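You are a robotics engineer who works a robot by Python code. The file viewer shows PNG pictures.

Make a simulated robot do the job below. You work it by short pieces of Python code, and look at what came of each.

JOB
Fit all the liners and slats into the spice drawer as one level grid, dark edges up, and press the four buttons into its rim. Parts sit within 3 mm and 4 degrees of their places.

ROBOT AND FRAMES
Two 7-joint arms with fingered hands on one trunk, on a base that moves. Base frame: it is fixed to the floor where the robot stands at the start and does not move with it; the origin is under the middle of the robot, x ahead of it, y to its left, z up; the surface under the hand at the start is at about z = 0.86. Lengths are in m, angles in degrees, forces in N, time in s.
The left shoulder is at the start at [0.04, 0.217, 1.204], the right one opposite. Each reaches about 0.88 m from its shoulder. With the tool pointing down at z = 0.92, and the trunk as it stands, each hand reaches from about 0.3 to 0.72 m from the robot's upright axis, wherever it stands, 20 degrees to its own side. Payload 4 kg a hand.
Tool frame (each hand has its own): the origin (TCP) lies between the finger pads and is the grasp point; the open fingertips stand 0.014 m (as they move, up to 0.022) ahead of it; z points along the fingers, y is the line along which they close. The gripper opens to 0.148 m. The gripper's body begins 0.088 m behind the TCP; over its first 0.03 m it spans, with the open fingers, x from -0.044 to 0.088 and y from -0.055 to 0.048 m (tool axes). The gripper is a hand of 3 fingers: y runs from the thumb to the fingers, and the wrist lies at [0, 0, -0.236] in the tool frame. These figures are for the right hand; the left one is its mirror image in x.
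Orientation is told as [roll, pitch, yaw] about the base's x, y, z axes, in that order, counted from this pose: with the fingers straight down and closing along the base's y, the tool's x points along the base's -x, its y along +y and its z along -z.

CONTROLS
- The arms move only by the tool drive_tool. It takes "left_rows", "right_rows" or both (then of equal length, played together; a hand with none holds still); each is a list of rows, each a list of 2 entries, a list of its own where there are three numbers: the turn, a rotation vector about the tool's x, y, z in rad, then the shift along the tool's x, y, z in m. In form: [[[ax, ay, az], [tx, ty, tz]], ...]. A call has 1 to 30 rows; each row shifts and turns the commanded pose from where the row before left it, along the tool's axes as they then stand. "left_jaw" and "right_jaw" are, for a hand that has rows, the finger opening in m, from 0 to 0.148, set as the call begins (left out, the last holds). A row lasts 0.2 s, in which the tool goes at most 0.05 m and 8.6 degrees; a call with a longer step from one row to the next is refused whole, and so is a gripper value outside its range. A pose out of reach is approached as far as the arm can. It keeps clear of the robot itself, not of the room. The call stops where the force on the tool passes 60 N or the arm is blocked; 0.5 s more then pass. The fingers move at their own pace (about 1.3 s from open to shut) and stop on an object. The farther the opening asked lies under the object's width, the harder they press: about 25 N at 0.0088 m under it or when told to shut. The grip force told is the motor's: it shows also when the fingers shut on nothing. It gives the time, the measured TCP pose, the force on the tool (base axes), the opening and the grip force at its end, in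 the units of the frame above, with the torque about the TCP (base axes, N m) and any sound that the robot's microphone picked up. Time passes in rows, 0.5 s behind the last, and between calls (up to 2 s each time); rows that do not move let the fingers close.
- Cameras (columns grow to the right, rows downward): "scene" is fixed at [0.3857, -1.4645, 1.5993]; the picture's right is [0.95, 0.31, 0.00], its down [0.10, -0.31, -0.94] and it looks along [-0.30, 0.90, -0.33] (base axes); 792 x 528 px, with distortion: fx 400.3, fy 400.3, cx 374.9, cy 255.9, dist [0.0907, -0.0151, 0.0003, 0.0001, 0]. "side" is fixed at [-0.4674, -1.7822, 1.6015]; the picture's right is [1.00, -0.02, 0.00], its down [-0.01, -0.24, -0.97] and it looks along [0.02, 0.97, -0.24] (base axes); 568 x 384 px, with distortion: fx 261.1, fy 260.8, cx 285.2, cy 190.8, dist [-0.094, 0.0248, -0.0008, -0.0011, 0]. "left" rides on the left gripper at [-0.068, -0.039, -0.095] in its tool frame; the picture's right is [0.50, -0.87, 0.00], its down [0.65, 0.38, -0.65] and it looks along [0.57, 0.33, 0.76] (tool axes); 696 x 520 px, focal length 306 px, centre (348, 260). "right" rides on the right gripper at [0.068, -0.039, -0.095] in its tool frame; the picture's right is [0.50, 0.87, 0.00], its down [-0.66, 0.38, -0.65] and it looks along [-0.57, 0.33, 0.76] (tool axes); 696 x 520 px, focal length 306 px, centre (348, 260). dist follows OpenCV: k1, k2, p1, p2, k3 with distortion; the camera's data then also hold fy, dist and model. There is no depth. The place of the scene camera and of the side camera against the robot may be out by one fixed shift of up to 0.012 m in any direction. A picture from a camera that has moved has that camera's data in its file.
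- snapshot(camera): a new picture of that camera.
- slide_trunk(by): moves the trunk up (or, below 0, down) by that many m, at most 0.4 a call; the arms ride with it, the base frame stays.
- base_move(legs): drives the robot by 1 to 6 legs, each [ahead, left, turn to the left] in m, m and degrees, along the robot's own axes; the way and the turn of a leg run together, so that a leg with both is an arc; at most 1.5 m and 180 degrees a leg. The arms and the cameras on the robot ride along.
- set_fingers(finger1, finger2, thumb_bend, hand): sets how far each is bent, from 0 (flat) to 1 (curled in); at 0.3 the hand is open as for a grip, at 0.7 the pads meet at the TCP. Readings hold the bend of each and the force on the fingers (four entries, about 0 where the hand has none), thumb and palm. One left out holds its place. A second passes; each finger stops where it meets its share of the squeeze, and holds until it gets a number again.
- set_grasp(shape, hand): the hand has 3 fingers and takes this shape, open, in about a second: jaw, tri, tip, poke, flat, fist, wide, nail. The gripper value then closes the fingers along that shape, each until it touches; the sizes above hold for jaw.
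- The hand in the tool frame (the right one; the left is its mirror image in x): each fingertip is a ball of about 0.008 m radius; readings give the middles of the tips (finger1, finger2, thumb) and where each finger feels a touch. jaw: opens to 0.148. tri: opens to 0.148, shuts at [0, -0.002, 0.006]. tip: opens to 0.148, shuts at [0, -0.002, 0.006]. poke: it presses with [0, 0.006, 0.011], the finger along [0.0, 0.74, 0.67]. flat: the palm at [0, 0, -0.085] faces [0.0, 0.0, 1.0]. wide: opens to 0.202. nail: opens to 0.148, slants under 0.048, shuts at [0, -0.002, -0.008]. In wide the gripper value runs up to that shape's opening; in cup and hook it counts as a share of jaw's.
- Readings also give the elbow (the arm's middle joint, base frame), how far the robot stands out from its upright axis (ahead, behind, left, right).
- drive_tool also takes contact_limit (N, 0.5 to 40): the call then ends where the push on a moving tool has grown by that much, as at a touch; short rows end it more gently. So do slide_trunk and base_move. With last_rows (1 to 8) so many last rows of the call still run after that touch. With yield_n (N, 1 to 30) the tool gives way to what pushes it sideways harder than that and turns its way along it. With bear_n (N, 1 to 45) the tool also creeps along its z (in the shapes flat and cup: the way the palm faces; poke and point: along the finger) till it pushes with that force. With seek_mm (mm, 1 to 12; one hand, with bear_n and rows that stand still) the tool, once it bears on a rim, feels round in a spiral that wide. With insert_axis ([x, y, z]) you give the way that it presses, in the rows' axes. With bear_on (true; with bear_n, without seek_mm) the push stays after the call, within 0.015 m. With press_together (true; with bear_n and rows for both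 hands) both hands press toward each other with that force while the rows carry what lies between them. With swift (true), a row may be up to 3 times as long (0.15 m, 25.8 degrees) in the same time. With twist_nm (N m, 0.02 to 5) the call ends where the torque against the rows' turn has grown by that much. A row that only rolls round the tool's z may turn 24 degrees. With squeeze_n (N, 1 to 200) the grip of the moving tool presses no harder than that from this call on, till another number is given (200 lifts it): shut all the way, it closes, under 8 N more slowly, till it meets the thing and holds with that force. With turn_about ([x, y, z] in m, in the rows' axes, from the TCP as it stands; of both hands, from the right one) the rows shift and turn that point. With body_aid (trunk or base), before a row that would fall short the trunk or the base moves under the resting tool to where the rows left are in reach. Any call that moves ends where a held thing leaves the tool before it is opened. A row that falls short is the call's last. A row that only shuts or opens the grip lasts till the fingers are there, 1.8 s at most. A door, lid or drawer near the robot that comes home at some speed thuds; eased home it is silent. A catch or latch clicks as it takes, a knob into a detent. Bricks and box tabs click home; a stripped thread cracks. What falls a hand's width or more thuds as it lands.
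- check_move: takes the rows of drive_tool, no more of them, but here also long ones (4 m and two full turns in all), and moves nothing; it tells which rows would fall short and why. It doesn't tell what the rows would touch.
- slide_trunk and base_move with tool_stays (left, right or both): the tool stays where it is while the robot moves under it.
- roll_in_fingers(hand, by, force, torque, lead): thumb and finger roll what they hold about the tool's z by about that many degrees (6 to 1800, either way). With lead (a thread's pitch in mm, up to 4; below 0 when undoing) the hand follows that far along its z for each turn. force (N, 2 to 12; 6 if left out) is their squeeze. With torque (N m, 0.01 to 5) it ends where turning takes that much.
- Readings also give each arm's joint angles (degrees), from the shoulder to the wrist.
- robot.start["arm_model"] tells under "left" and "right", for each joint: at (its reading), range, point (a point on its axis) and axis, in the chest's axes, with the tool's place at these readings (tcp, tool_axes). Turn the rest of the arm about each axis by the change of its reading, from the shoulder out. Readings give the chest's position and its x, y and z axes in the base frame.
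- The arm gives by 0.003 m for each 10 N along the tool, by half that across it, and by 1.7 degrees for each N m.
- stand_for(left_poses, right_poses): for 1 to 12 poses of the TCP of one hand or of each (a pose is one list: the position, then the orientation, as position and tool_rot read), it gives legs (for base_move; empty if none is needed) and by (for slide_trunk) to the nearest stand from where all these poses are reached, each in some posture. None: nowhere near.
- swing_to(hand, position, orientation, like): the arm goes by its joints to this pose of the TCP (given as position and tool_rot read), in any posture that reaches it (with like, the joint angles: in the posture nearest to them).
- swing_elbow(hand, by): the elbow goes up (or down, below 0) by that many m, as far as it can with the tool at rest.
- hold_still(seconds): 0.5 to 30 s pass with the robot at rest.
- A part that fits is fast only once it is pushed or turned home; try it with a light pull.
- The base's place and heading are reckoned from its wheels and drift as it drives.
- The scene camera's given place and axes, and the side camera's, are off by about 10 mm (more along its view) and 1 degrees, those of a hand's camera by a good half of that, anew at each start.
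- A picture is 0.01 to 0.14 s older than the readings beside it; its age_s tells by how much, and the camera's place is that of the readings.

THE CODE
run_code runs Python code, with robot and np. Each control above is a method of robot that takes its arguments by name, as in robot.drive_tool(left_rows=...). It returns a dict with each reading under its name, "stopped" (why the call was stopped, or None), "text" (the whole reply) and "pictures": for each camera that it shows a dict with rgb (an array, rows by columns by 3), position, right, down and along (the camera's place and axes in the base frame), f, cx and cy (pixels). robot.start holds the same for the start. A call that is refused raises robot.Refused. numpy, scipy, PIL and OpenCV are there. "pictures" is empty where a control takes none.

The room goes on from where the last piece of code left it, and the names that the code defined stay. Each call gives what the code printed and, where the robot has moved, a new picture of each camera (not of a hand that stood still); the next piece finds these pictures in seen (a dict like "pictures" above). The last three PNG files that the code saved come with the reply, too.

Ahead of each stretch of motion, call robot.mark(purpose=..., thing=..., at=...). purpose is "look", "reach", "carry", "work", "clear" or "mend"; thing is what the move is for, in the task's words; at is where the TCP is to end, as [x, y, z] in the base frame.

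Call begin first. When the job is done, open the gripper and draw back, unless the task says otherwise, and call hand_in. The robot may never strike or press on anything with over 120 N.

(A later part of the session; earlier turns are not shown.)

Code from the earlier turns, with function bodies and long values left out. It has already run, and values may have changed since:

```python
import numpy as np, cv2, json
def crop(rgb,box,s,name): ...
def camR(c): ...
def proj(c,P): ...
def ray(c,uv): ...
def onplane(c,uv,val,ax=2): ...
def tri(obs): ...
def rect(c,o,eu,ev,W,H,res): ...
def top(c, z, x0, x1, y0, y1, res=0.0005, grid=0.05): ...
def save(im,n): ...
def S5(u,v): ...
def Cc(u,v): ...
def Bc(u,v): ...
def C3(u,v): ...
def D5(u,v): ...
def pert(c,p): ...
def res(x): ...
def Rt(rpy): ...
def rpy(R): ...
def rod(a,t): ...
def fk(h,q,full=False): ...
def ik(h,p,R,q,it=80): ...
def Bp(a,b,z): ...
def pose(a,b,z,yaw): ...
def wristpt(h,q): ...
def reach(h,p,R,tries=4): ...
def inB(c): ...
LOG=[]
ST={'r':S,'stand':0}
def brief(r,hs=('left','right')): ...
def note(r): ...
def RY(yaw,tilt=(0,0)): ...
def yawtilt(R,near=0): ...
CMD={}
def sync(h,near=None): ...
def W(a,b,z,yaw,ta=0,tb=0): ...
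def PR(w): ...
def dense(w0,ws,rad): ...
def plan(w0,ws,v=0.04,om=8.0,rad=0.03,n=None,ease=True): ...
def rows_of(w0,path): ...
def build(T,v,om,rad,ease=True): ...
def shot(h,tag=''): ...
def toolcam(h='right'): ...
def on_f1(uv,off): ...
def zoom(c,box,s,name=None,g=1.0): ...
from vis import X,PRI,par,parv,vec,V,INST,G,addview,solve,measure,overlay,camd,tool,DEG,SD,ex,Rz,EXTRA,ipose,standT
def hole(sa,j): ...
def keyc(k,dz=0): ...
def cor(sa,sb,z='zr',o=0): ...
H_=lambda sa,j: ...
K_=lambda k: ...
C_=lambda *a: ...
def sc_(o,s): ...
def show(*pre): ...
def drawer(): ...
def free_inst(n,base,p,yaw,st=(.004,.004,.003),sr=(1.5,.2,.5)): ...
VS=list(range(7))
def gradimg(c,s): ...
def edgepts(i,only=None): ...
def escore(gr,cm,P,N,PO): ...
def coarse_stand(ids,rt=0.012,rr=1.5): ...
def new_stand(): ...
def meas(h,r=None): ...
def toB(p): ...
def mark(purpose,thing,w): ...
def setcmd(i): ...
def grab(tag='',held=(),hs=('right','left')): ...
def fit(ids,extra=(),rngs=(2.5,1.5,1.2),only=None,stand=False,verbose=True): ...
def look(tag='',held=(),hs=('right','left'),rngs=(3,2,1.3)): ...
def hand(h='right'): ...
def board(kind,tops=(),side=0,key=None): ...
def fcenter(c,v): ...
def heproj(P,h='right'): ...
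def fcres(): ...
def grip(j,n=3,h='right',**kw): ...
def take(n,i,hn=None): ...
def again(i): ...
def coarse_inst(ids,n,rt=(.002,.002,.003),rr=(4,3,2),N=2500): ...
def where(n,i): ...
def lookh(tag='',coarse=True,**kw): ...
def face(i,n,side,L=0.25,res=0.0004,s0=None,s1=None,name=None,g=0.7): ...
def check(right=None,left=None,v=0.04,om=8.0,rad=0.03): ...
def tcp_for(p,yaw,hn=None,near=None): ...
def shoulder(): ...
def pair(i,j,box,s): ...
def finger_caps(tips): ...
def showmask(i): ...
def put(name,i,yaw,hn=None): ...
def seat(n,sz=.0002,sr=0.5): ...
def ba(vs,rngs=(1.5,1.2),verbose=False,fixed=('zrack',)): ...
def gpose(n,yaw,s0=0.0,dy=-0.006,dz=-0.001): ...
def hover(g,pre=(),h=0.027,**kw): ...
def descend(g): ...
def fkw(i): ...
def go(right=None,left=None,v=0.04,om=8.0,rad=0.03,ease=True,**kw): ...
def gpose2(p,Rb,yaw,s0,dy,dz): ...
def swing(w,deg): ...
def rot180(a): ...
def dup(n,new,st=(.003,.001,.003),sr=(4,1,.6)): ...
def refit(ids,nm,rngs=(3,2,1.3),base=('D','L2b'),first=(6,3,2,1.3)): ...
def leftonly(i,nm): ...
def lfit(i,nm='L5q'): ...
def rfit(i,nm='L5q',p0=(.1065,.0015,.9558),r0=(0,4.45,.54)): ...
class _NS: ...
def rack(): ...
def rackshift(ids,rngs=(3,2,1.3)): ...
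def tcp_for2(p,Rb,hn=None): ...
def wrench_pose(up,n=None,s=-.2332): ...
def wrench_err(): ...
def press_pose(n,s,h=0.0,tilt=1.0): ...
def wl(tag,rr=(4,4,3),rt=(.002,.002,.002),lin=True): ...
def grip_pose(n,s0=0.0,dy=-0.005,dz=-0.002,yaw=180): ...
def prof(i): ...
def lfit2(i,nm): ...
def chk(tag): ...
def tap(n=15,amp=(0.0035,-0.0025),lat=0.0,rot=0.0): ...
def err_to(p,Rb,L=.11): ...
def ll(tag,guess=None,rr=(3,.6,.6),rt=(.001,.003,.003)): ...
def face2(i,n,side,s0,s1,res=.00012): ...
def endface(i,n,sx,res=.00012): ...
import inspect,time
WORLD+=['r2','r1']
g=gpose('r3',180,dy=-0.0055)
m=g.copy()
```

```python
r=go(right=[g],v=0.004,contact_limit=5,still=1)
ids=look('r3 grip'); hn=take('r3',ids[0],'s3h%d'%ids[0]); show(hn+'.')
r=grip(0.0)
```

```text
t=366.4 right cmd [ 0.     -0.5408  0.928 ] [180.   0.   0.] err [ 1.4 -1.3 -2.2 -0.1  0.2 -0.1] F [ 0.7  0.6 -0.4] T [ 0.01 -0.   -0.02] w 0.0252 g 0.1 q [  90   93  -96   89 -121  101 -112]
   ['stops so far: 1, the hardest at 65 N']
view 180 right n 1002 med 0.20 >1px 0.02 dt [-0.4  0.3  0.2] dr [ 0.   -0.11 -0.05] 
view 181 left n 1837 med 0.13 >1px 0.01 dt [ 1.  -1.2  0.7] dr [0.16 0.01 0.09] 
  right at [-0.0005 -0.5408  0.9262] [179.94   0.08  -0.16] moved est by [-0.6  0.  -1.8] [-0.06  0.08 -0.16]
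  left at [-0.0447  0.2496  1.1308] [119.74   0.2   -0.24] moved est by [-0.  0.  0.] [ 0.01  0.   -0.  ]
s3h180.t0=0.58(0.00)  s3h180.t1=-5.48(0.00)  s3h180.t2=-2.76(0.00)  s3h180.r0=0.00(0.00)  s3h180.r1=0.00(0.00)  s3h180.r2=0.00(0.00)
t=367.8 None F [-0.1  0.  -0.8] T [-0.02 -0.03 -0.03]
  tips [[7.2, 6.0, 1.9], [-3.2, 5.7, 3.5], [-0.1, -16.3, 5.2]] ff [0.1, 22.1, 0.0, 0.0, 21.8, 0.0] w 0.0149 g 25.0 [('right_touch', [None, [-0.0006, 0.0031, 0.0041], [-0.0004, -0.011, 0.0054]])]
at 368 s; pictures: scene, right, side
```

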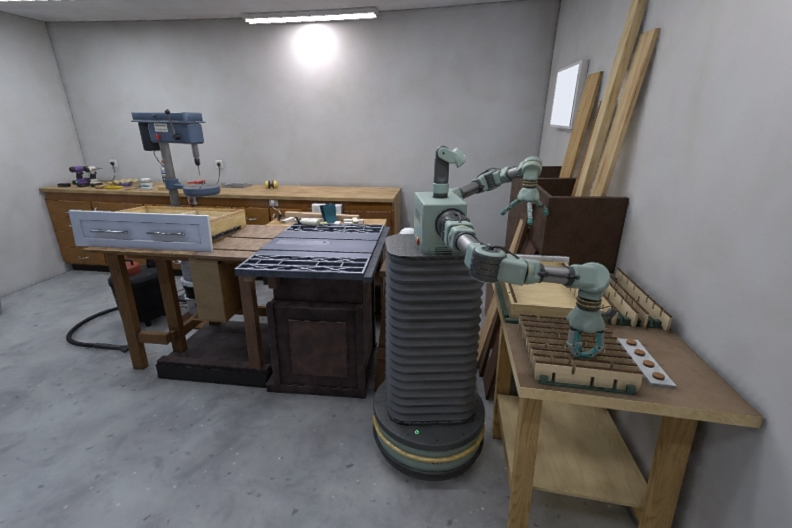

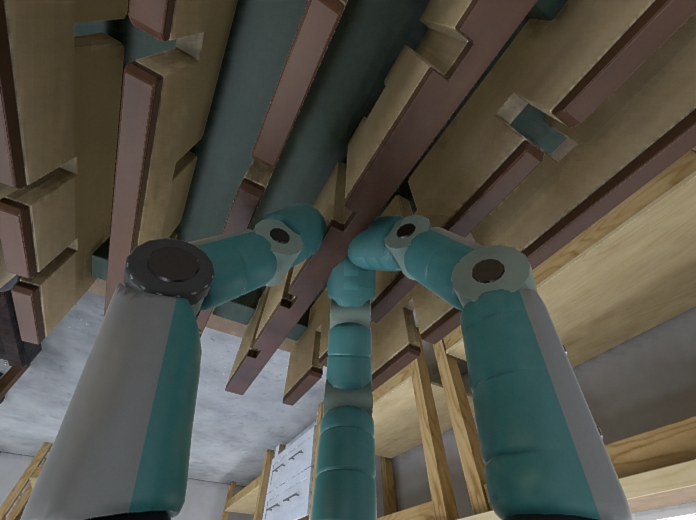

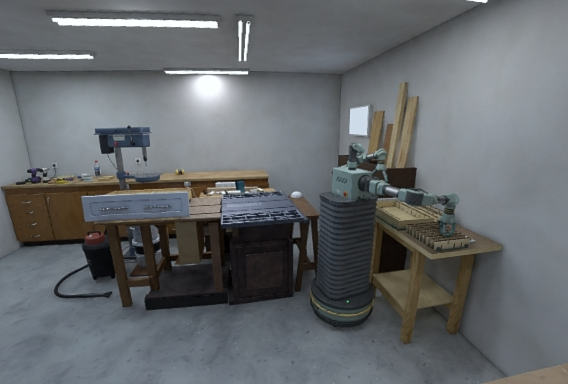

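```python
last=None
for r in LOG:
    if r.get('right_gripper_force',0)>10:
        ff=r['right_finger forces']; t=(np.array(r['right_fingertips'])*1e3).round(1).tolist()
        s=(round(r['right_grip_width'],3))
        if last is None or abs(last-r['right_grip_width'])>0.0006: print('%.1f'%r['time_s'],t,ff,r['right_grip_width'])
        last=r['right_grip_width']
    else: last=None
print(ST['r']['text'])
ids=lookh('r3 gripped')
save(overlay(ids[0],(200,120,520,360),4),'a.png')
```

```text
22.2 [[4.5, 6.3, 2.6], [-4.5, 5.8, 1.4], [-0.5, -16.0, 3.5]] [0.1, 0.0, 0.1, 0.1, 21.0, 0.0] 0.0194
61.4 [[3.7, 5.7, 3.9], [-8.3, 4.6, 2.7], [0.7, -17.6, 6.1]] [17.7, 0.1, 0.0, 0.0, 16.2, 0.1] 0.0133
75.2 [[3.0, 4.9, 4.4], [-7.8, 5.4, 2.2], [0.5, -15.5, 4.7]] [0.1, 0.1, 0.0, 0.1, 27.8, 0.1] 0.0135
83.4 [[6.3, 5.9, 3.5], [-2.5, 5.6, 4.3], [0.0, -16.2, 5.6]] [0.1, 24.0, 0.0, 0.0, 21.6, 0.1] 0.015
86.8 [[7.5, 6.2, 2.2], [-2.2, 6.6, 3.4], [0.0, -15.3, 3.8]] [0.0, 0.1, 0.0, 0.0, 30.5, 0.0] 0.0159
97.1 [[28.9, 18.9, 6.2], [-27.7, 20.2, 5.9], [-0.1, -3.3, -0.3]] [7.8, 7.5, 0.0, 0.0, 23.4, 0.0] 0.0214
100.6 [[6.8, 6.9, 4.2], [-17.2, 9.9, 3.3], [0.4, -17.3, 4.6]] [4.8, 0.0, 0.1, 0.0, 7.0, 0.1] 0.022
102.6 [[3.5, 6.1, 3.9], [-6.0, 5.2, 0.3], [0.6, -15.7, 5.0]] [25.8, 0.0, 0.1, 0.1, 23.4, 0.0] 0.0163
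112.2 [[6.2, 5.6, 3.3], [-3.7, 6.2, 4.3], [0.0, -16.2, 4.8]] [0.0, 25.3, 0.0, 0.0, 22.4, 0.1] 0.0129
119.8 [[6.3, 12.7, 4.2], [-3.4, 13.8, 6.8], [-0.2, -6.8, 2.9]] [29.4, 33.6, 0.0, 0.0, 18.4, 0.0] 0.0095
121.3 [[6.7, 8.6, 4.6], [-3.4, 9.2, 5.4], [-0.4, -11.6, 4.3]] [0.1, 0.0, 0.0, 0.0, 29.6, 0.0] 0.0102
132.0 [[5.1, 3.7, 4.5], [-4.6, 4.1, 4.7], [-0.6, -17.9, 4.4]] [0.1, 0.0, 0.0, 0.0, 21.8, 0.0] 0.0121
139.9 [[5.2, 13.8, 6.6], [-3.2, 12.3, 6.6], [0.0, -9.0, 1.2]] [38.2, 37.4, 0.1, 0.1, 13.4, 0.1] 0.0078
145.9 [[5.7, 3.9, 5.3], [-3.7, 4.4, 6.3], [-0.1, -4.3, 6.4]] [0.0, 0.0, 0.0, 0.1, 0.0, 0.0] 0.0
162.4 [[5.5, 3.2, 5.6], [-5.0, 4.8, 5.7], [0.2, -5.0, 6.0]] [0.1, 0.0, 0.0, 0.0, 0.0, 0.0] 0.0
172.3 [[4.9, 8.8, 5.7], [-5.5, 8.1, 5.5], [0.2, -14.5, 3.9]] [9.3, 14.5, 0.1, 0.0, 23.0, 0.0] 0.0105
174.2 [[4.1, 10.5, 6.2], [-4.5, 11.8, 6.1], [-0.5, -14.0, 2.6]] [27.1, 35.8, 0.0, 0.0, 24.4, 0.0] 0.0121
176.1 [[4.1, 14.5, 5.5], [-5.3, 13.8, 6.4], [-0.5, -13.5, 2.5]] [33.1, 41.8, 0.0, 0.0, 29.5, 0.0] 0.013
197.6 [[5.2, 8.3, 4.3], [-4.9, 8.2, 5.2], [0.1, -13.9, 4.2]] [0.1, 0.0, 0.0, 0.0, 25.7, 0.0] 0.0117
214.4 [[6.9, 5.2, 3.5], [-3.6, 5.2, 5.1], [-0.2, -13.6, 5.6]] [0.0, 0.1, 0.0, 0.0, 24.6, 0.1] 0.0077
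226.6 [[5.3, 4.1, 6.4], [-4.9, 3.9, 6.0], [-1.2, -4.8, 5.7]] [0.0, 0.0, 0.0, 0.1, 0.1, 0.0] 0.0
253.1 [[4.6, 3.8, 4.4], [-5.8, 4.5, 4.1], [0.0, -14.0, 4.7]] [0.1, 0.0, 0.0, 0.1, 21.5, 0.1] 0.0098
255.1 [[4.6, 3.8, 4.4], [-5.8, 4.5, 4.1], [0.0, -14.0, 4.7]] [0.0, 0.0, 0.1, 0.0, 22.8, 0.0] 0.0091
337.1 [[6.8, 4.8, 4.4], [-5.5, 4.8, 5.7], [0.2, -17.1, 5.4]] [0.0, 13.8, 0.1, 0.1, 12.8, 0.0] 0.0124
367.8 [[7.2, 6.0, 1.9], [-3.2, 5.7, 3.5], [-0.1, -16.3, 5.2]] [0.1, 22.1, 0.0, 0.0, 21.8, 0.0] 0.0149
time_s: 367.8
left_position: [0.4384, 0.4775, 1.1308]
left_tool_rot: [-0.3, 0.0, 127.5]
left_force: [-0.4, 0.4, -0.4]
left_mean force: [0.1, 0.04, -0.12]
left_torque: [-0.02, 0.03, 0.02]
left_grip_width: 0.2013
left_gripper_force: 0.1
left_shape: wide
left_bend: [0.05, 0.05, 0.0]
left_finger forces: [0.0, 0.0, 0.1, 0.0, 0.0, 0.1]
left_fingertips: [[-0.0953, 0.0555, -0.0126], [0.0953, 0.0551, -0.0124], [-0.0001, -0.1092, -0.0143]]
left_joint angles: [103.6, 33.9, -76.5, 104.1, -125.2, 136.6, 39.7]
left_elbow: [0.2565, 0.6713, 1.2791]
right_position: [0.5918, -0.302, 0.9256]
right_tool_rot: [-0.2, 0.1, -172.3]
right_force: [-0.1, 0.0, -0.8]
right_mean force: [-0.33, -0.05, -0.01]
right_torque: [-0.02, -0.03, -0.03]
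right_grip_width: 0.0149
right_gripper_force: 25.0
right_shape: wide
right_bend: [0.71, 0.71, 0.65]
right_finger forces: [0.1, 22.1, 0.0, 0.0, 21.8, 0.0]
right_fingertips: [[0.0072, 0.006, 0.0019], [-0.0032, 0.0057, 0.0035], [-0.0001, -0.0163, 0.0052]]
right_touch: [-, [-0.0006, 0.0031, 0.0041], [-0.0004, -0.011, 0.0054]]
right_joint angles: [90.0, 93.1, -96.0, 89.2, -120.9, 100.7, -112.5]
right_elbow: [0.3116, -0.3482, 1.1938]
right joints allow a turn about the tool's z of: [280.0, -60.0]
trunk travel left (down, up): [-0.37, 0.136]
robot x, y, heading: [0.0662, 0.1806, 20.5]
stands out: [0.571, 0.276, 0.463, 0.694]
chest position: [0.0678, 0.1787, 1.1957]
chest axes: [[0.9383, 0.3459, -0.0036], [-0.3459, 0.9383, 0.0018], [0.004, -0.0004, 1.0]]
stops so far: 1, the hardest at 65 N
view 182 right n 795 med 0.23 >1px 0.03 dt [-0.5  0.3  0.2] dr [ 0.01 -0.11 -0.04] 
view 183 left n 1820 med 0.13 >1px 0.00 dt [ 0.9 -1.2  0.7] dr [0.16 0.01 0.09] 
  right at [-0.0005 -0.5407  0.9259] [179.93   0.11  -0.13] moved est by [ 0.   0.1 -0.4] [-0.01  0.04  0.03]
  left at [-0.0445  0.2495  1.1308] [119.73   0.21  -0.23] moved est by [ 0.2 -0.2 -0.1] [-0.01  0.01  0.01]
  coarse s3h182 [-0.4  0.1 -0.2] [ 0.83 -0.17 -0.1 ] score 0.68
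view 182 right n 989 med 0.18 >1px 0.02 dt [-0.5  0.3  0.2] dr [ 0.01 -0.1  -0.05] 
view 183 left n 1827 med 0.14 >1px 0.00 dt [ 1.  -1.2  0.7] dr [0.16 0.01 0.09] 
  right at [-0.0006 -0.5407  0.9259] [179.93   0.11  -0.12] moved est by [-0.  0.  0.] [-0.    0.    0.01]
s3h182.t0=1.05(0.06)  s3h182.t1=-5.67(0.05)  s3h182.t2=-3.69(0.14)  s3h182.r0=1.23(0.14)  s3h182.r1=-0.17(0.07)  s3h182.r2=-0.01(0.03)
  s3h182 top-mid [   0.5 -535.   929.6] yaw 179.82 up tilt(a,b) 0.30 1.27 bottom ends [-131.8 -535.9  870.2] [ 132.2 -536.8  868.9]
  pts {'right': 197, 'left': 13}
at 368 s; pictures: a.png
```

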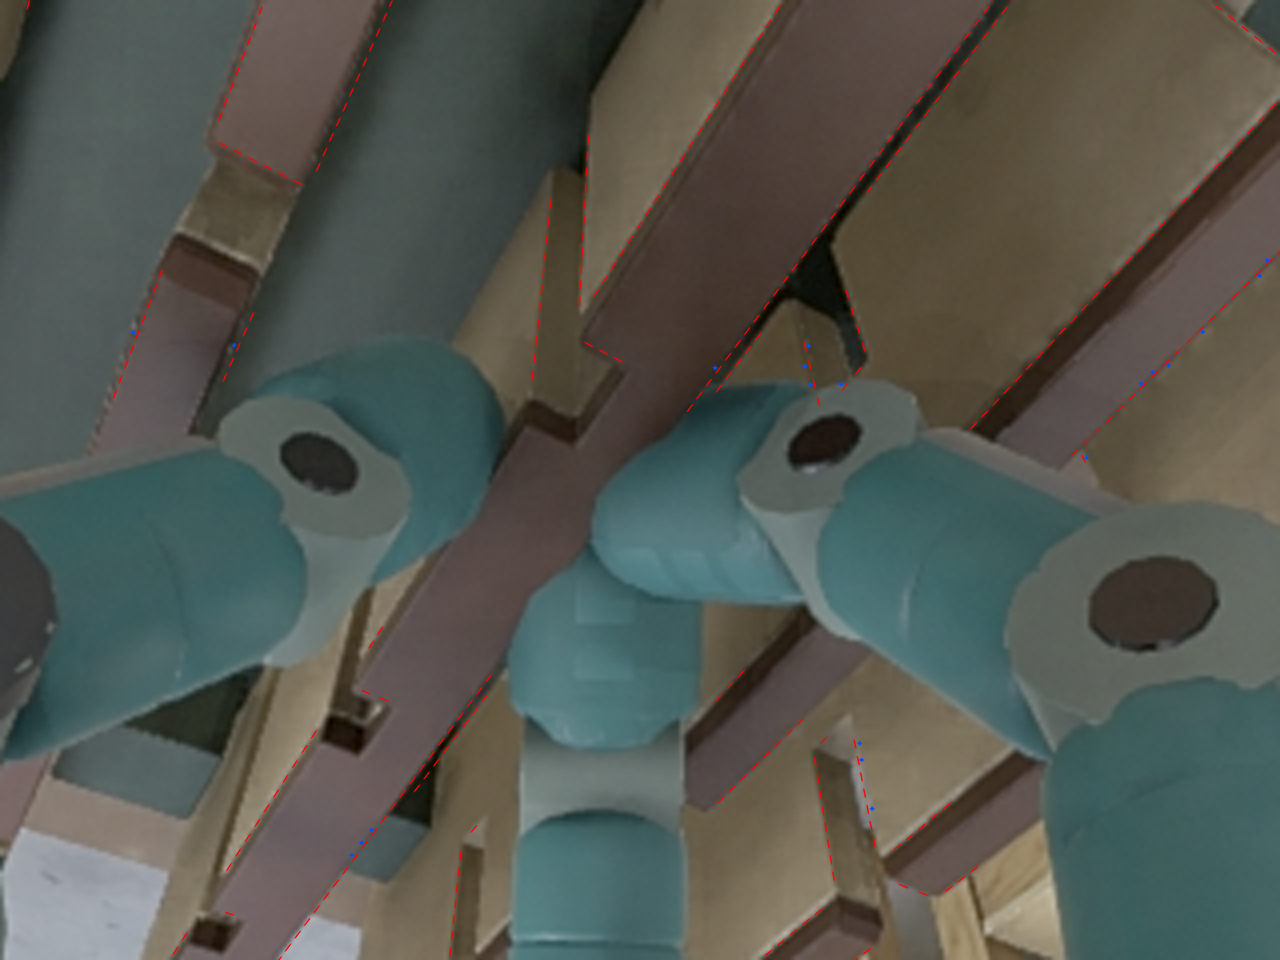

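```python
def slot_short(b,extra=0.0):
    # groove centres of the two long liners at pattern position b (liner offsets taken into account)
    pn,_=ipose('L2b',VS[-1]); pf,_=ipose('L5b',VS[-1]); return pn,pf
pn,pf=slot_short(0); print(pn,pf,vec('L2b.r',3)/DEG,vec('L5b.r',3)/DEG)
bn=-0.2331+pn[1]/2; bf=-0.2331+pf[1]/2
TG=dict(p=np.array([0.0,(bn+bf)/2,X['zf']+X['H']]),yaw=180+np.degrees((bf-bn)/0.264))
def tgt(h): 
    p=TG['p'].copy(); p[2]=X['zr']+X['H']+h; return p
w=tcp_for(tgt(0.012),TG['yaw']); print(TG,w)
mark('carry','short liner',tcp_for(tgt(-0.044),TG['yaw'])[:3])
c=CMD['right'].copy(); u1=c.copy(); u1[2]+=0.025
r=go(right=[u1],v=0.01,contact_limit=8)
u2=c.copy(); u2[2]=w[2]+0.004; u3=w.copy(); u3[2]+=0.004; u3[1]-=0.03
r=go(right=[u2,u3,w],v=0.03,rad=0.012,still=1)
ids=lookh('s3 above')
e=err_to(tgt(0.012),Rz(TG['yaw']*DEG),L=.13)
save(overlay(ids[0]),'a.png')
```

```text
[-0.134  -0.0001  0.9356] [0.134  0.0005 0.9355] [-0.0702  0.0045 -0.0762] [ 0.0237  0.0014 -0.0114]
{'p': array([ 0.    , -0.233 ,  0.9355]), 'yaw': np.float64(180.0584291575628)} [ -0.001   -0.2386   1.0041 180.1638   1.3866  -0.4146]
t=369.5 right cmd [-0.0006 -0.5407  0.9509] [179.93   0.11  -0.12] err [ 3.8 -0.8  0.5  0.1 -0.2 -0. ] F [-0.2  0.  -1.2] T [0.01 0.01 0.02] w 0.0143 g 24.7 q [  91   93  -92   89 -124  107 -116]
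   ['stops so far: 1, the hardest at 65 N']
t=372.8 right cmd [-0.001  -0.2386  1.0041] [180.16   1.39  -0.41] err [ 0.4 -1.2  1.7  0.2 -0.   0.3] F [-0.2 -1.  -0.3] T [-0.03 -0.03  0.04] w 0.0143 g 24.8 q [  87   69  -80  123 -126  117  -63]
   ['stops so far: 1, the hardest at 65 N']
view 184 right n 874 med 0.30 >1px 0.07 dt [ 0.3  0.7 -0.3] dr [-0.04 -0.08  0.02] 
view 185 left n 1647 med 0.13 >1px 0.00 dt [ 1.  -1.1  0.6] dr [0.15 0.01 0.09] 
  right at [-0.0014 -0.2393  1.0052] [180.4    1.33  -0.26] moved est by [-0.4 -0.7  1.1] [ 0.23 -0.05  0.16]
  left at [-0.0446  0.2498  1.1306] [119.72   0.2   -0.24] moved est by [-0.1  0.3 -0.2] [-0.01 -0.02 -0.02]
  coarse s3h184 [0.1 0.3 0.2] [0.18 0.1  1.5 ] score 0.74
view 184 right n 1049 med 0.28 >1px 0.02 dt [ 0.6  0.7 -0.2] dr [-0.02 -0.09  0.05] 
view 185 left n 1734 med 0.13 >1px 0.00 dt [ 1.  -1.1  0.6] dr [0.16 0.01 0.09] 
  right at [-0.0011 -0.2393  1.0053] [180.43   1.35  -0.27] moved est by [ 0.3 -0.   0.1] [ 0.03  0.02 -0.01]
s3h184.t0=1.11(0.04)  s3h184.t1=-5.50(0.04)  s3h184.t2=-4.28(0.09)  s3h184.r0=1.55(0.11)  s3h184.r1=-0.19(0.05)  s3h184.r2=1.50(0.02)
  s3h184 top-mid [  -0.1 -233.9 1009.7] yaw -178.16 up tilt(a,b) 0.15 0.35 bottom ends [-132.2 -238.6  950.1] [ 131.7 -230.1  949.3]
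  pts {'right': 200, 'left': 88}
  err top-mid [-0.1 -0.9  1.8] bottom -s [-0.3  2.7  1.4] +s [-0.2 -5.4  2.1] rot [-0.35  0.15  1.78]
at 373 s; pictures: scene, right, side, a.png
```

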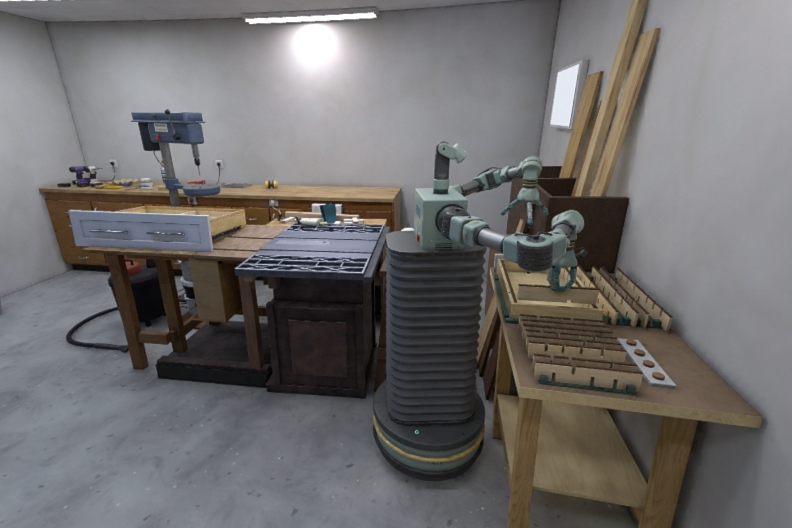

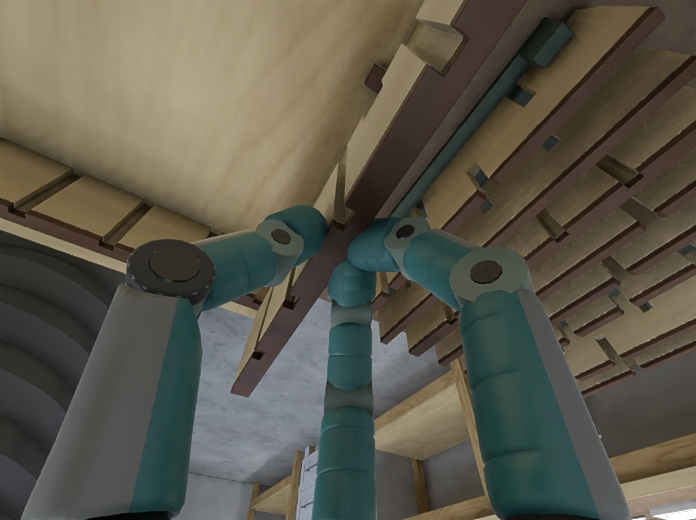

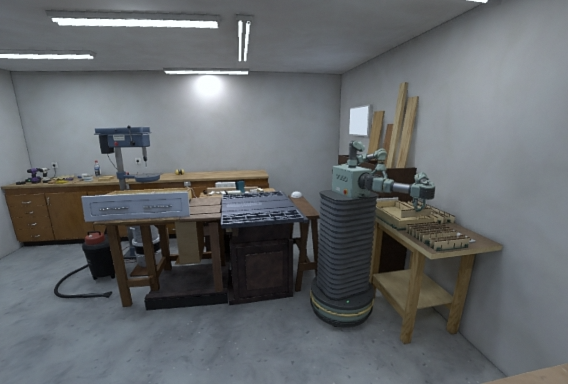

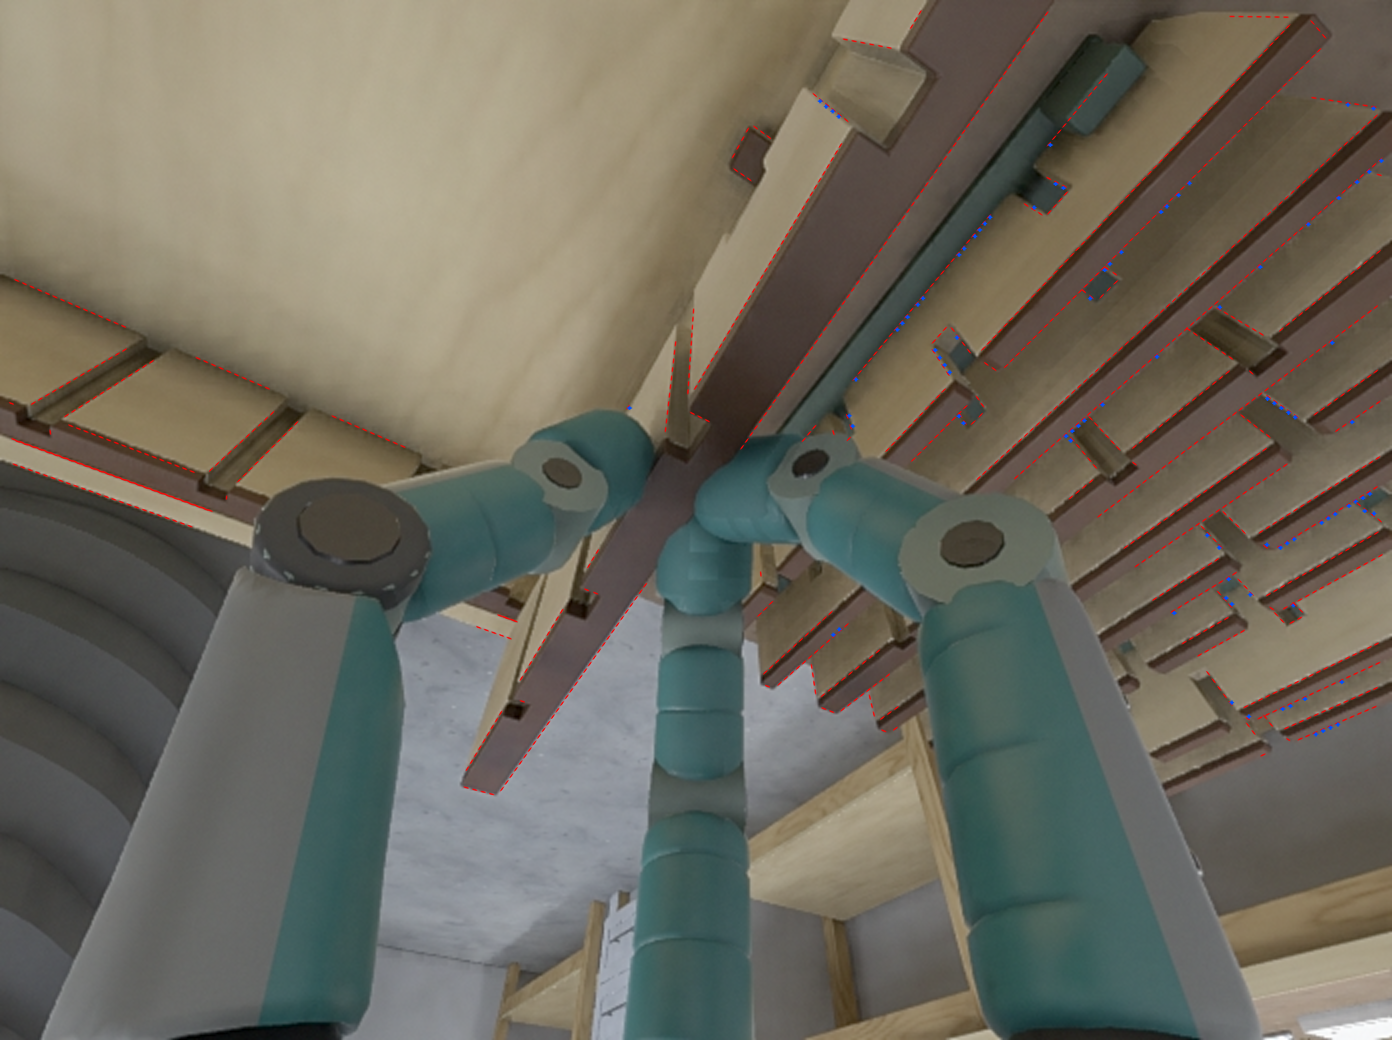

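```python
hn=ST['held']
for n in rack():
    if n[0]=='r':
        for k,s in (('t0',.001),('t1',.001),('t2',.0004),('r0',1*DEG),('r1',.15*DEG),('r2',.3*DEG)): PRI[n+'.'+k]=(X[n+'.'+k],s)
RS=[n for n in rack() if n[0]=='r']
fit(ids,extra=[hn]+RS,rngs=(2,1.3,1.2))
show('v%d.'%ids[0],'v%d.'%ids[1],hn+'.')
e=err_to(tgt(0.012),Rz(TG['yaw']*DEG),L=.13)
for n in RS: print(n,INST[n]['yaw'],(vec(n+'.t',3)*1e3).round(1),(vec(n+'.r',3)/DEG).round(2))
print({n:len(o[0]) for n,o in V[ids[0]]['obs'].items()})
save(overlay(ids[1],(260,290,500,450),6),'b.png')
```

```text
view 184 right n 1087 med 0.16 >1px 0.00 dt [ 0.6  0.4 -0.5] dr [0.02 0.   0.01] 
view 185 left n 1735 med 0.12 >1px 0.00 dt [ 1.  -1.2  0.6] dr [ 0.17 -0.    0.09] 
s3h184.t0=1.09(0.04)  s3h184.t1=-5.52(0.04)  s3h184.t2=-4.36(0.09)  s3h184.r0=1.59(0.12)  s3h184.r1=-0.15(0.05)  s3h184.r2=1.51(0.02)  v184.t0=0.61(0.11)  v184.t1=0.45(0.11)  v184.t2=-0.49(0.09)  v184.r0=0.02(0.03)  v184.r1=0.00(0.04)  v184.r2=0.01(0.02)  v185.t0=0.96(0.08)  v185.t1=-1.21(0.06)  v185.t2=0.62(0.08)  v185.r0=0.17(0.01)  v185.r1=-0.00(0.01)  v185.r2=0.09(0.01)
  err top-mid [-0.  -1.1  1.5] bottom -s [-0.3  2.5  1.1] +s [-0.2 -5.5  2. ] rot [-0.35  0.2   1.75]
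r9 0 [   0.4 -319.1  929.2] [-0.66 -0.   -0.02]
r7 0 [   0.3 -390.8  929.2] [-1.19 -0.05  0.09]
r6 180 [  -0.2 -427.4  928.6] [1.08 0.05 0.07]
r5 0 [  -0.1 -463.1  928.8] [-0.87  0.11 -0.09]
r4 180 [  -0.2 -499.   928.9] [ 1.59 -0.02 -0.06]
r8 180 [   0.4 -354.7  929.1] [0.42 0.04 0.04]
r2 180 [  -0.  -570.8  928.7] [ 1.07 -0.   -0.02]
r1 180 [  -0.3 -606.6  928.9] [ 1.04 -0.1   0.04]
{'D': 63, 'L2b': 113, 'r9': 181, 'r7': 108, 'r6': 78, 'r5': 58, 'r4': 54, 'r8': 164, 'r2': 39, 'r1': 29, 's3h184': 200}
at 373 s; pictures: b.png
```

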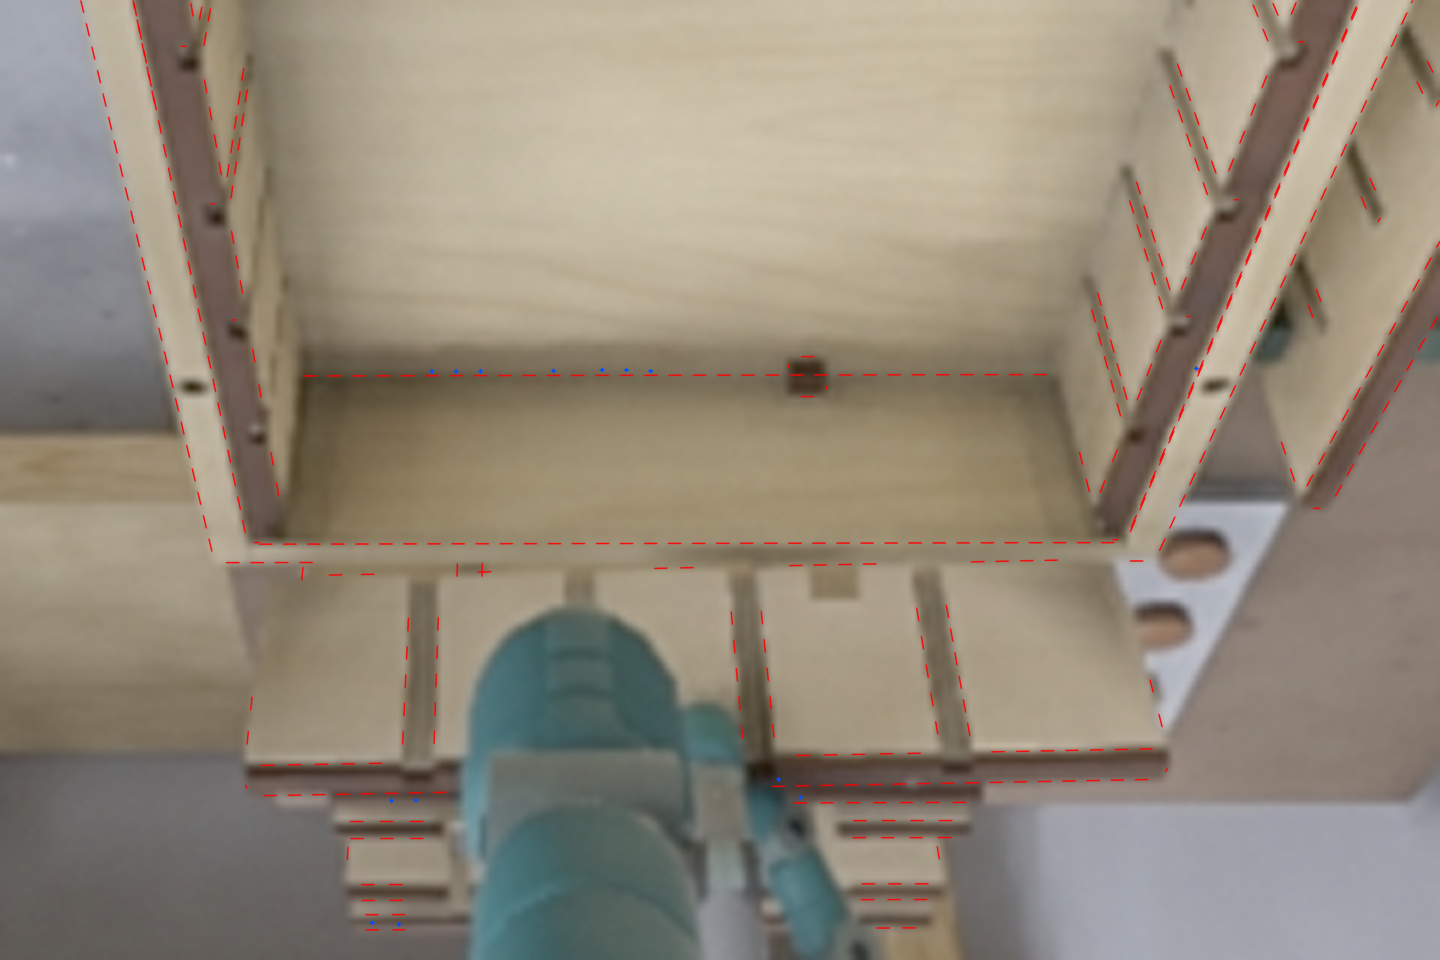

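```python
def lookp(tag,h,L=.13,coarse=False,rk=True):
    global ids
    ids=lookh(tag,coarse=coarse)
    if rk:
        RS=[n for n in rack() if n in V[ids[0]]['obs'] and len(V[ids[0]]['obs'][n][0])>30]
        if RS:
            for n in RS:
                for k,s in (('t0',.0007),('t1',.0007),('t2',.0004),('r0',1*DEG),('r1',.15*DEG),('r2',.2*DEG)): PRI[n+'.'+k]=(X[n+'.'+k],s)
            fit(ids,extra=[ST['held']]+RS,rngs=(1.3,)); setcmd(ids[0])
    return err_to(tgt(h),Rz(TG['yaw']*DEG),L=L)
def to(h,v=0.006,**kw):
    kw.setdefault('contact_limit',3); kw.setdefault('still',1)
    return go(right=[tcp_for(tgt(h),TG['yaw'])],v=v,om=1.0,**kw)
setcmd(ids[0])
r=to(0.002)
e=lookp('s3 2mm',0.002)
```

```text
right at [-0.0011 -0.2396  1.005 ] [180.39   1.39  -0.17] moved est by [ 0.1 -0.2 -0.3] [-0.05  0.04  0.09]
t=374.1 right cmd [-0.0012 -0.2384  0.9934] [178.64   1.73  -0.42] err [ 0.2  0.4  1.2  0.1 -0.2  0.2] F [-0.5 -0.5 -1. ] T [0.   0.02 0.03] w 0.0143 g 25.2 q [  86   69  -80  123 -126  115  -61]
   ['stops so far: 1, the hardest at 65 N']
view 186 right n 852 med 0.17 >1px 0.02 dt [ 1.  -0.   1.2] dr [-0.06  0.06  0.01] 
view 187 left n 1622 med 0.11 >1px 0.00 dt [ 1.  -1.4  0.7] dr [0.18 0.   0.09] 
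  right at [-0.0017 -0.2385  0.9941] [178.75   1.51  -0.12] moved est by [-0.5 -0.1  0.7] [ 0.11 -0.22  0.31]
  left at [-0.0446  0.2497  1.1308] [119.75   0.22  -0.24] moved est by [-0.  -0.1  0.2] [0.02 0.02 0.01]
view 186 right n 1038 med 0.18 >1px 0.01 dt [ 1.  -0.   1.2] dr [-0.06  0.06  0.02] 
view 187 left n 1709 med 0.12 >1px 0.00 dt [ 1.  -1.4  0.7] dr [ 0.18 -0.    0.09] 
  right at [-0.0017 -0.2385  0.9941] [178.75   1.51  -0.13] moved est by [-0.  0.  0.] [ 0.    0.   -0.01]
s3h186.t0=1.10(0.04)  s3h186.t1=-5.53(0.03)  s3h186.t2=-4.36(0.08)  s3h186.r0=1.61(0.11)  s3h186.r1=-0.16(0.04)  s3h186.r2=1.52(0.02)
  s3h186 top-mid [  -0.5 -233.1  998.6] yaw -179.82 up tilt(a,b) 0.30 0.25 bottom ends [-132.8 -233.8  939.3] [ 131.2 -232.9  937.9]
  pts {'right': 200, 'left': 89}
view 186 right n 1050 med 0.17 >1px 0.02 dt [ 0.8 -0.   1.2] dr [-0.06  0.03  0.01] 
view 187 left n 1711 med 0.12 >1px 0.00 dt [ 1.  -1.4  0.7] dr [ 0.18 -0.    0.09] 
  right at [-0.0018 -0.2385  0.9941] [178.74   1.5   -0.15] moved est by [-0.1  0.   0. ] [-0.01 -0.01 -0.03]
  err top-mid [-0.6 -0.1  0.7] bottom -s [-0.9 -0.1  0.1] +s [-0.9 -0.6  1.3] rot [-0.25  0.28  0.11]
at 374 s; pictures: scene, right, side
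```

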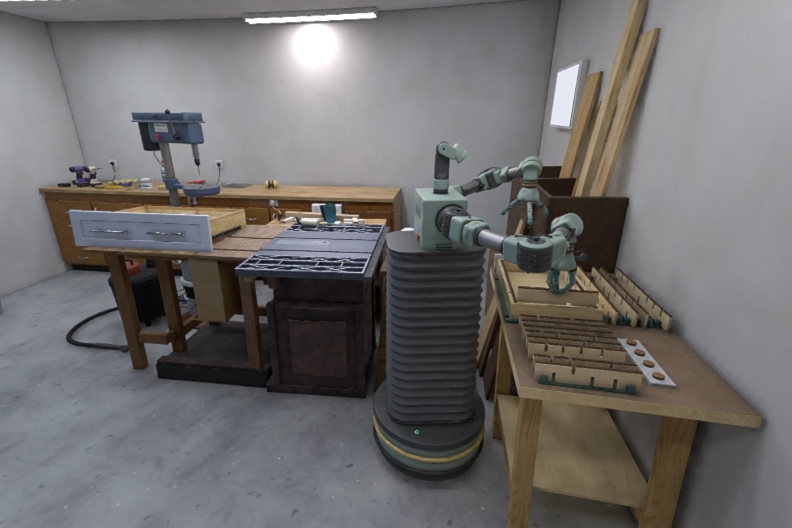

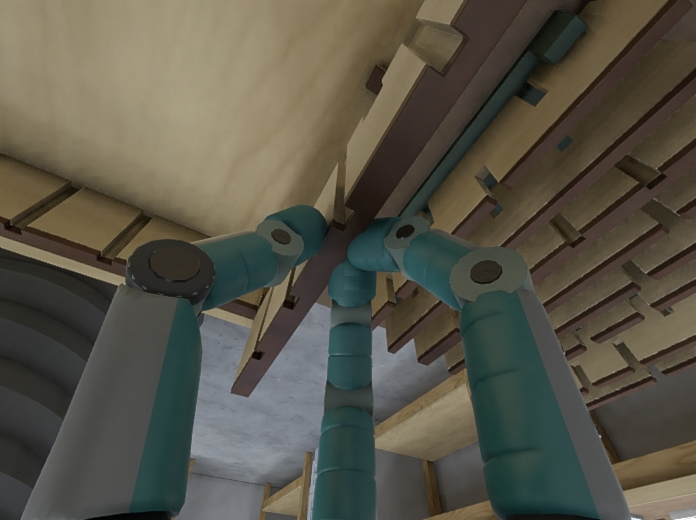

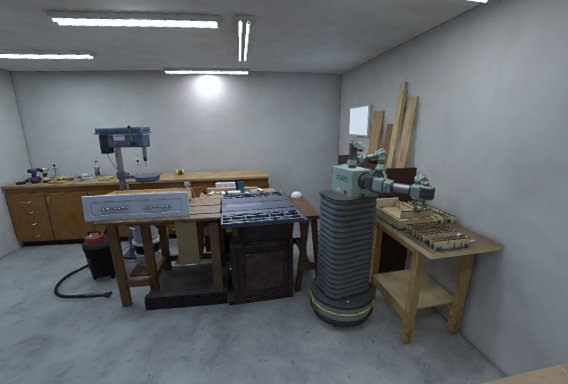

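```python
def enter(h0=0.0015,h1=-0.005,v=0.002,cl=2.0):
    return go(right=[tcp_for(tgt(h0),TG['yaw']),tcp_for(tgt(h1),TG['yaw'])],v=v,om=0.5,rad=0.0005,contact_limit=cl,still=1)
r=enter()
e=lookp('s3 -5mm',-0.005)
```

```text
t=375.7 right cmd [-0.0012 -0.2384  0.9864] [178.63   1.75  -0.44] err [ 1.1  0.4 -0.4  0.1 -0.1 -0.2] F [-0.4 -0.  -1.1] T [-0.01  0.01  0.01] w 0.0143 g 24.9 q [  84   69  -80  123 -127  113  -60]
   ['stops so far: 1, the hardest at 65 N']
view 188 right n 828 med 0.16 >1px 0.04 dt [-0.1  0.2  0.2] dr [-0.03  0.04  0.01] 
view 189 left n 1634 med 0.12 >1px 0.00 dt [ 1.  -1.3  0.7] dr [ 0.18 -0.    0.09] 
  right at [-0.0013 -0.2382  0.9869] [178.76   1.6   -0.6 ] moved est by [-0.1  0.2  0.5] [ 0.13 -0.15 -0.16]
  left at [-0.0447  0.2495  1.1309] [119.74   0.23  -0.25] moved est by [-0.1 -0.1  0.1] [-0.    0.01 -0.01]
view 188 right n 1017 med 0.16 >1px 0.01 dt [-0.1  0.1  0.2] dr [-0.03  0.05  0.01] 
view 189 left n 1711 med 0.12 >1px 0.00 dt [ 1.  -1.3  0.7] dr [ 0.18 -0.01  0.09] 
  right at [-0.0013 -0.2382  0.9869] [178.76   1.6   -0.59] moved est by [ 0. -0. -0.] [-0.    0.    0.01]
s3h188.t0=1.06(0.04)  s3h188.t1=-5.52(0.04)  s3h188.t2=-4.28(0.08)  s3h188.r0=1.83(0.11)  s3h188.r1=0.09(0.05)  s3h188.r2=1.45(0.02)
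  s3h188 top-mid [  -0.1 -232.8  991.4] yaw -179.89 up tilt(a,b) -0.40 0.38 bottom ends [-131.7 -233.5  930.4] [ 132.3 -233.   932.3]
  pts {'right': 200, 'left': 80}
view 188 right n 1031 med 0.15 >1px 0.03 dt [0.  0.1 0.2] dr [-0.03  0.06  0.01] 
view 189 left n 1715 med 0.12 >1px 0.00 dt [ 1.  -1.3  0.7] dr [ 0.18 -0.01  0.09] 
  right at [-0.0012 -0.2383  0.9869] [178.76   1.6   -0.58] moved est by [ 0.1 -0.1  0. ] [-0.    0.    0.01]
  err top-mid [-0.1  0.1  0.4] bottom -s [ 0.3 -0.2  1.3] +s [ 0.3 -0.4 -0.4] rot [-0.37 -0.39  0.05]
at 376 s; pictures: scene, right, side
```

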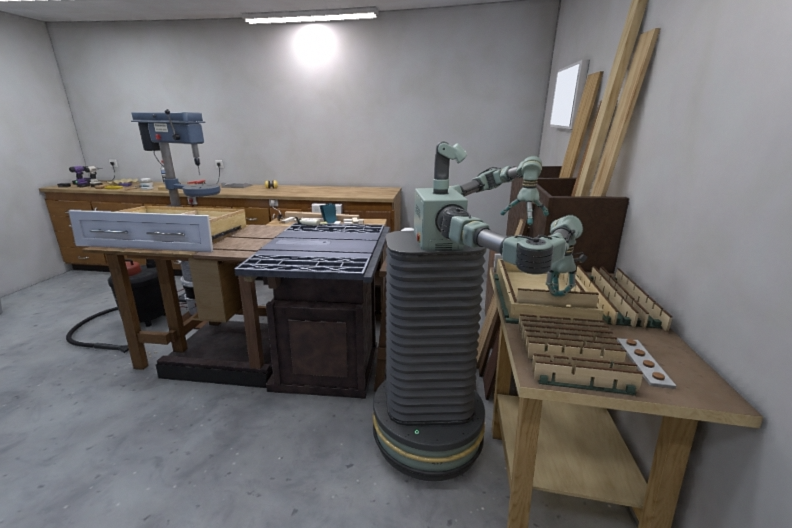

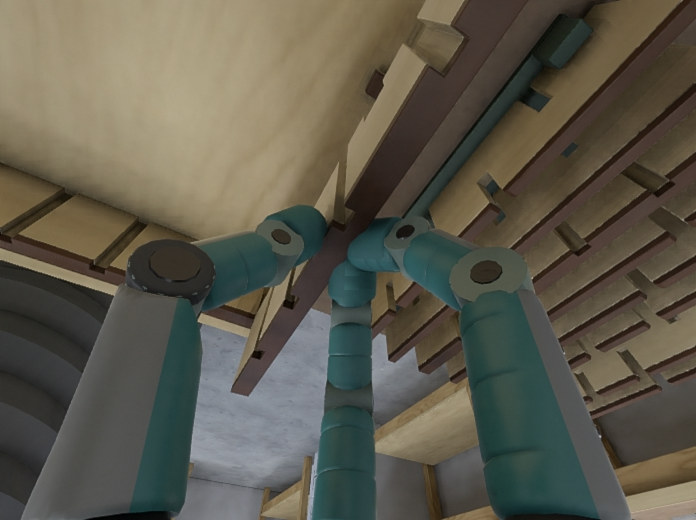

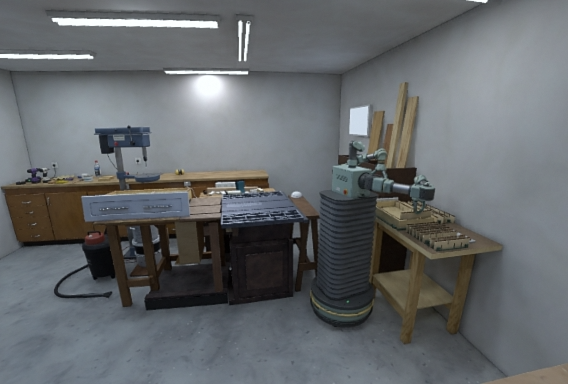

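```python
r=to(-0.0395,v=0.005,contact_limit=3)
e=lookp('s3 -40mm',-0.0395)
```

```text
t=377.8 right cmd [-0.0012 -0.2383  0.952 ] [178.7    1.97  -0.19] err [ 0.5  1.5 -0.1  0.   0.1 -0.3] F [-1.5 -0.5  0.2] T [ 0.   -0.05  0.01] w 0.0139 g 25.6 q [  79   70  -81  123 -128  108  -58]
   ['stops so far: 1, the hardest at 65 N']
view 190 right n 747 med 0.21 >1px 0.04 dt [-0.2  0.5  1.9] dr [-0.02 -0.07 -0.  ] 
view 191 left n 1684 med 0.12 >1px 0.00 dt [ 0.9 -1.4  0.8] dr [ 0.18 -0.01  0.1 ] 
  right at [-0.0013 -0.2385  0.9518] [178.73   2.04  -0.42] moved est by [-0.1 -0.2 -0.2] [ 0.03  0.08 -0.22]
  left at [-0.0448  0.2495  1.1309] [119.74   0.22  -0.26] moved est by [-0.1  0.   0. ] [-0.   -0.01 -0.01]
view 190 right n 934 med 0.20 >1px 0.01 dt [-0.2  0.5  1.9] dr [-0.02 -0.08 -0.  ] 
view 191 left n 1774 med 0.13 >1px 0.00 dt [ 0.9 -1.4  0.8] dr [ 0.18 -0.01  0.09] 
  right at [-0.0013 -0.2385  0.9518] [178.73   2.04  -0.42] moved est by [-0.  0.  0.] [ 0. -0. -0.]
s3h190.t0=0.74(0.04)  s3h190.t1=-5.40(0.04)  s3h190.t2=-4.18(0.08)  s3h190.r0=2.03(0.11)  s3h190.r1=1.34(0.05)  s3h190.r2=1.41(0.03)
  s3h190 top-mid [  -0.5 -233.3  956.2] yaw -179.97 up tilt(a,b) -1.48 0.16 bottom ends [-130.9 -233.5  892.8] [ 133.1 -233.4  899.6]
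  pts {'right': 201, 'left': 99}
view 190 right n 947 med 0.19 >1px 0.02 dt [-0.1  0.5  1.8] dr [-0.04 -0.01 -0.01] 
view 191 left n 1776 med 0.12 >1px 0.01 dt [ 0.9 -1.4  0.8] dr [ 0.18 -0.01  0.1 ] 
  right at [-0.0012 -0.2385  0.9517] [178.72   2.02  -0.36] moved est by [ 0.1 -0.  -0.1] [-0.   -0.02  0.06]
  err top-mid [-0.4 -0.3 -0.3] bottom -s [ 1.1 -0.5  3. ] +s [ 1.2 -0.4 -3.6] rot [-0.2  -1.45 -0.03]
at 378 s; pictures: scene, right, side
```

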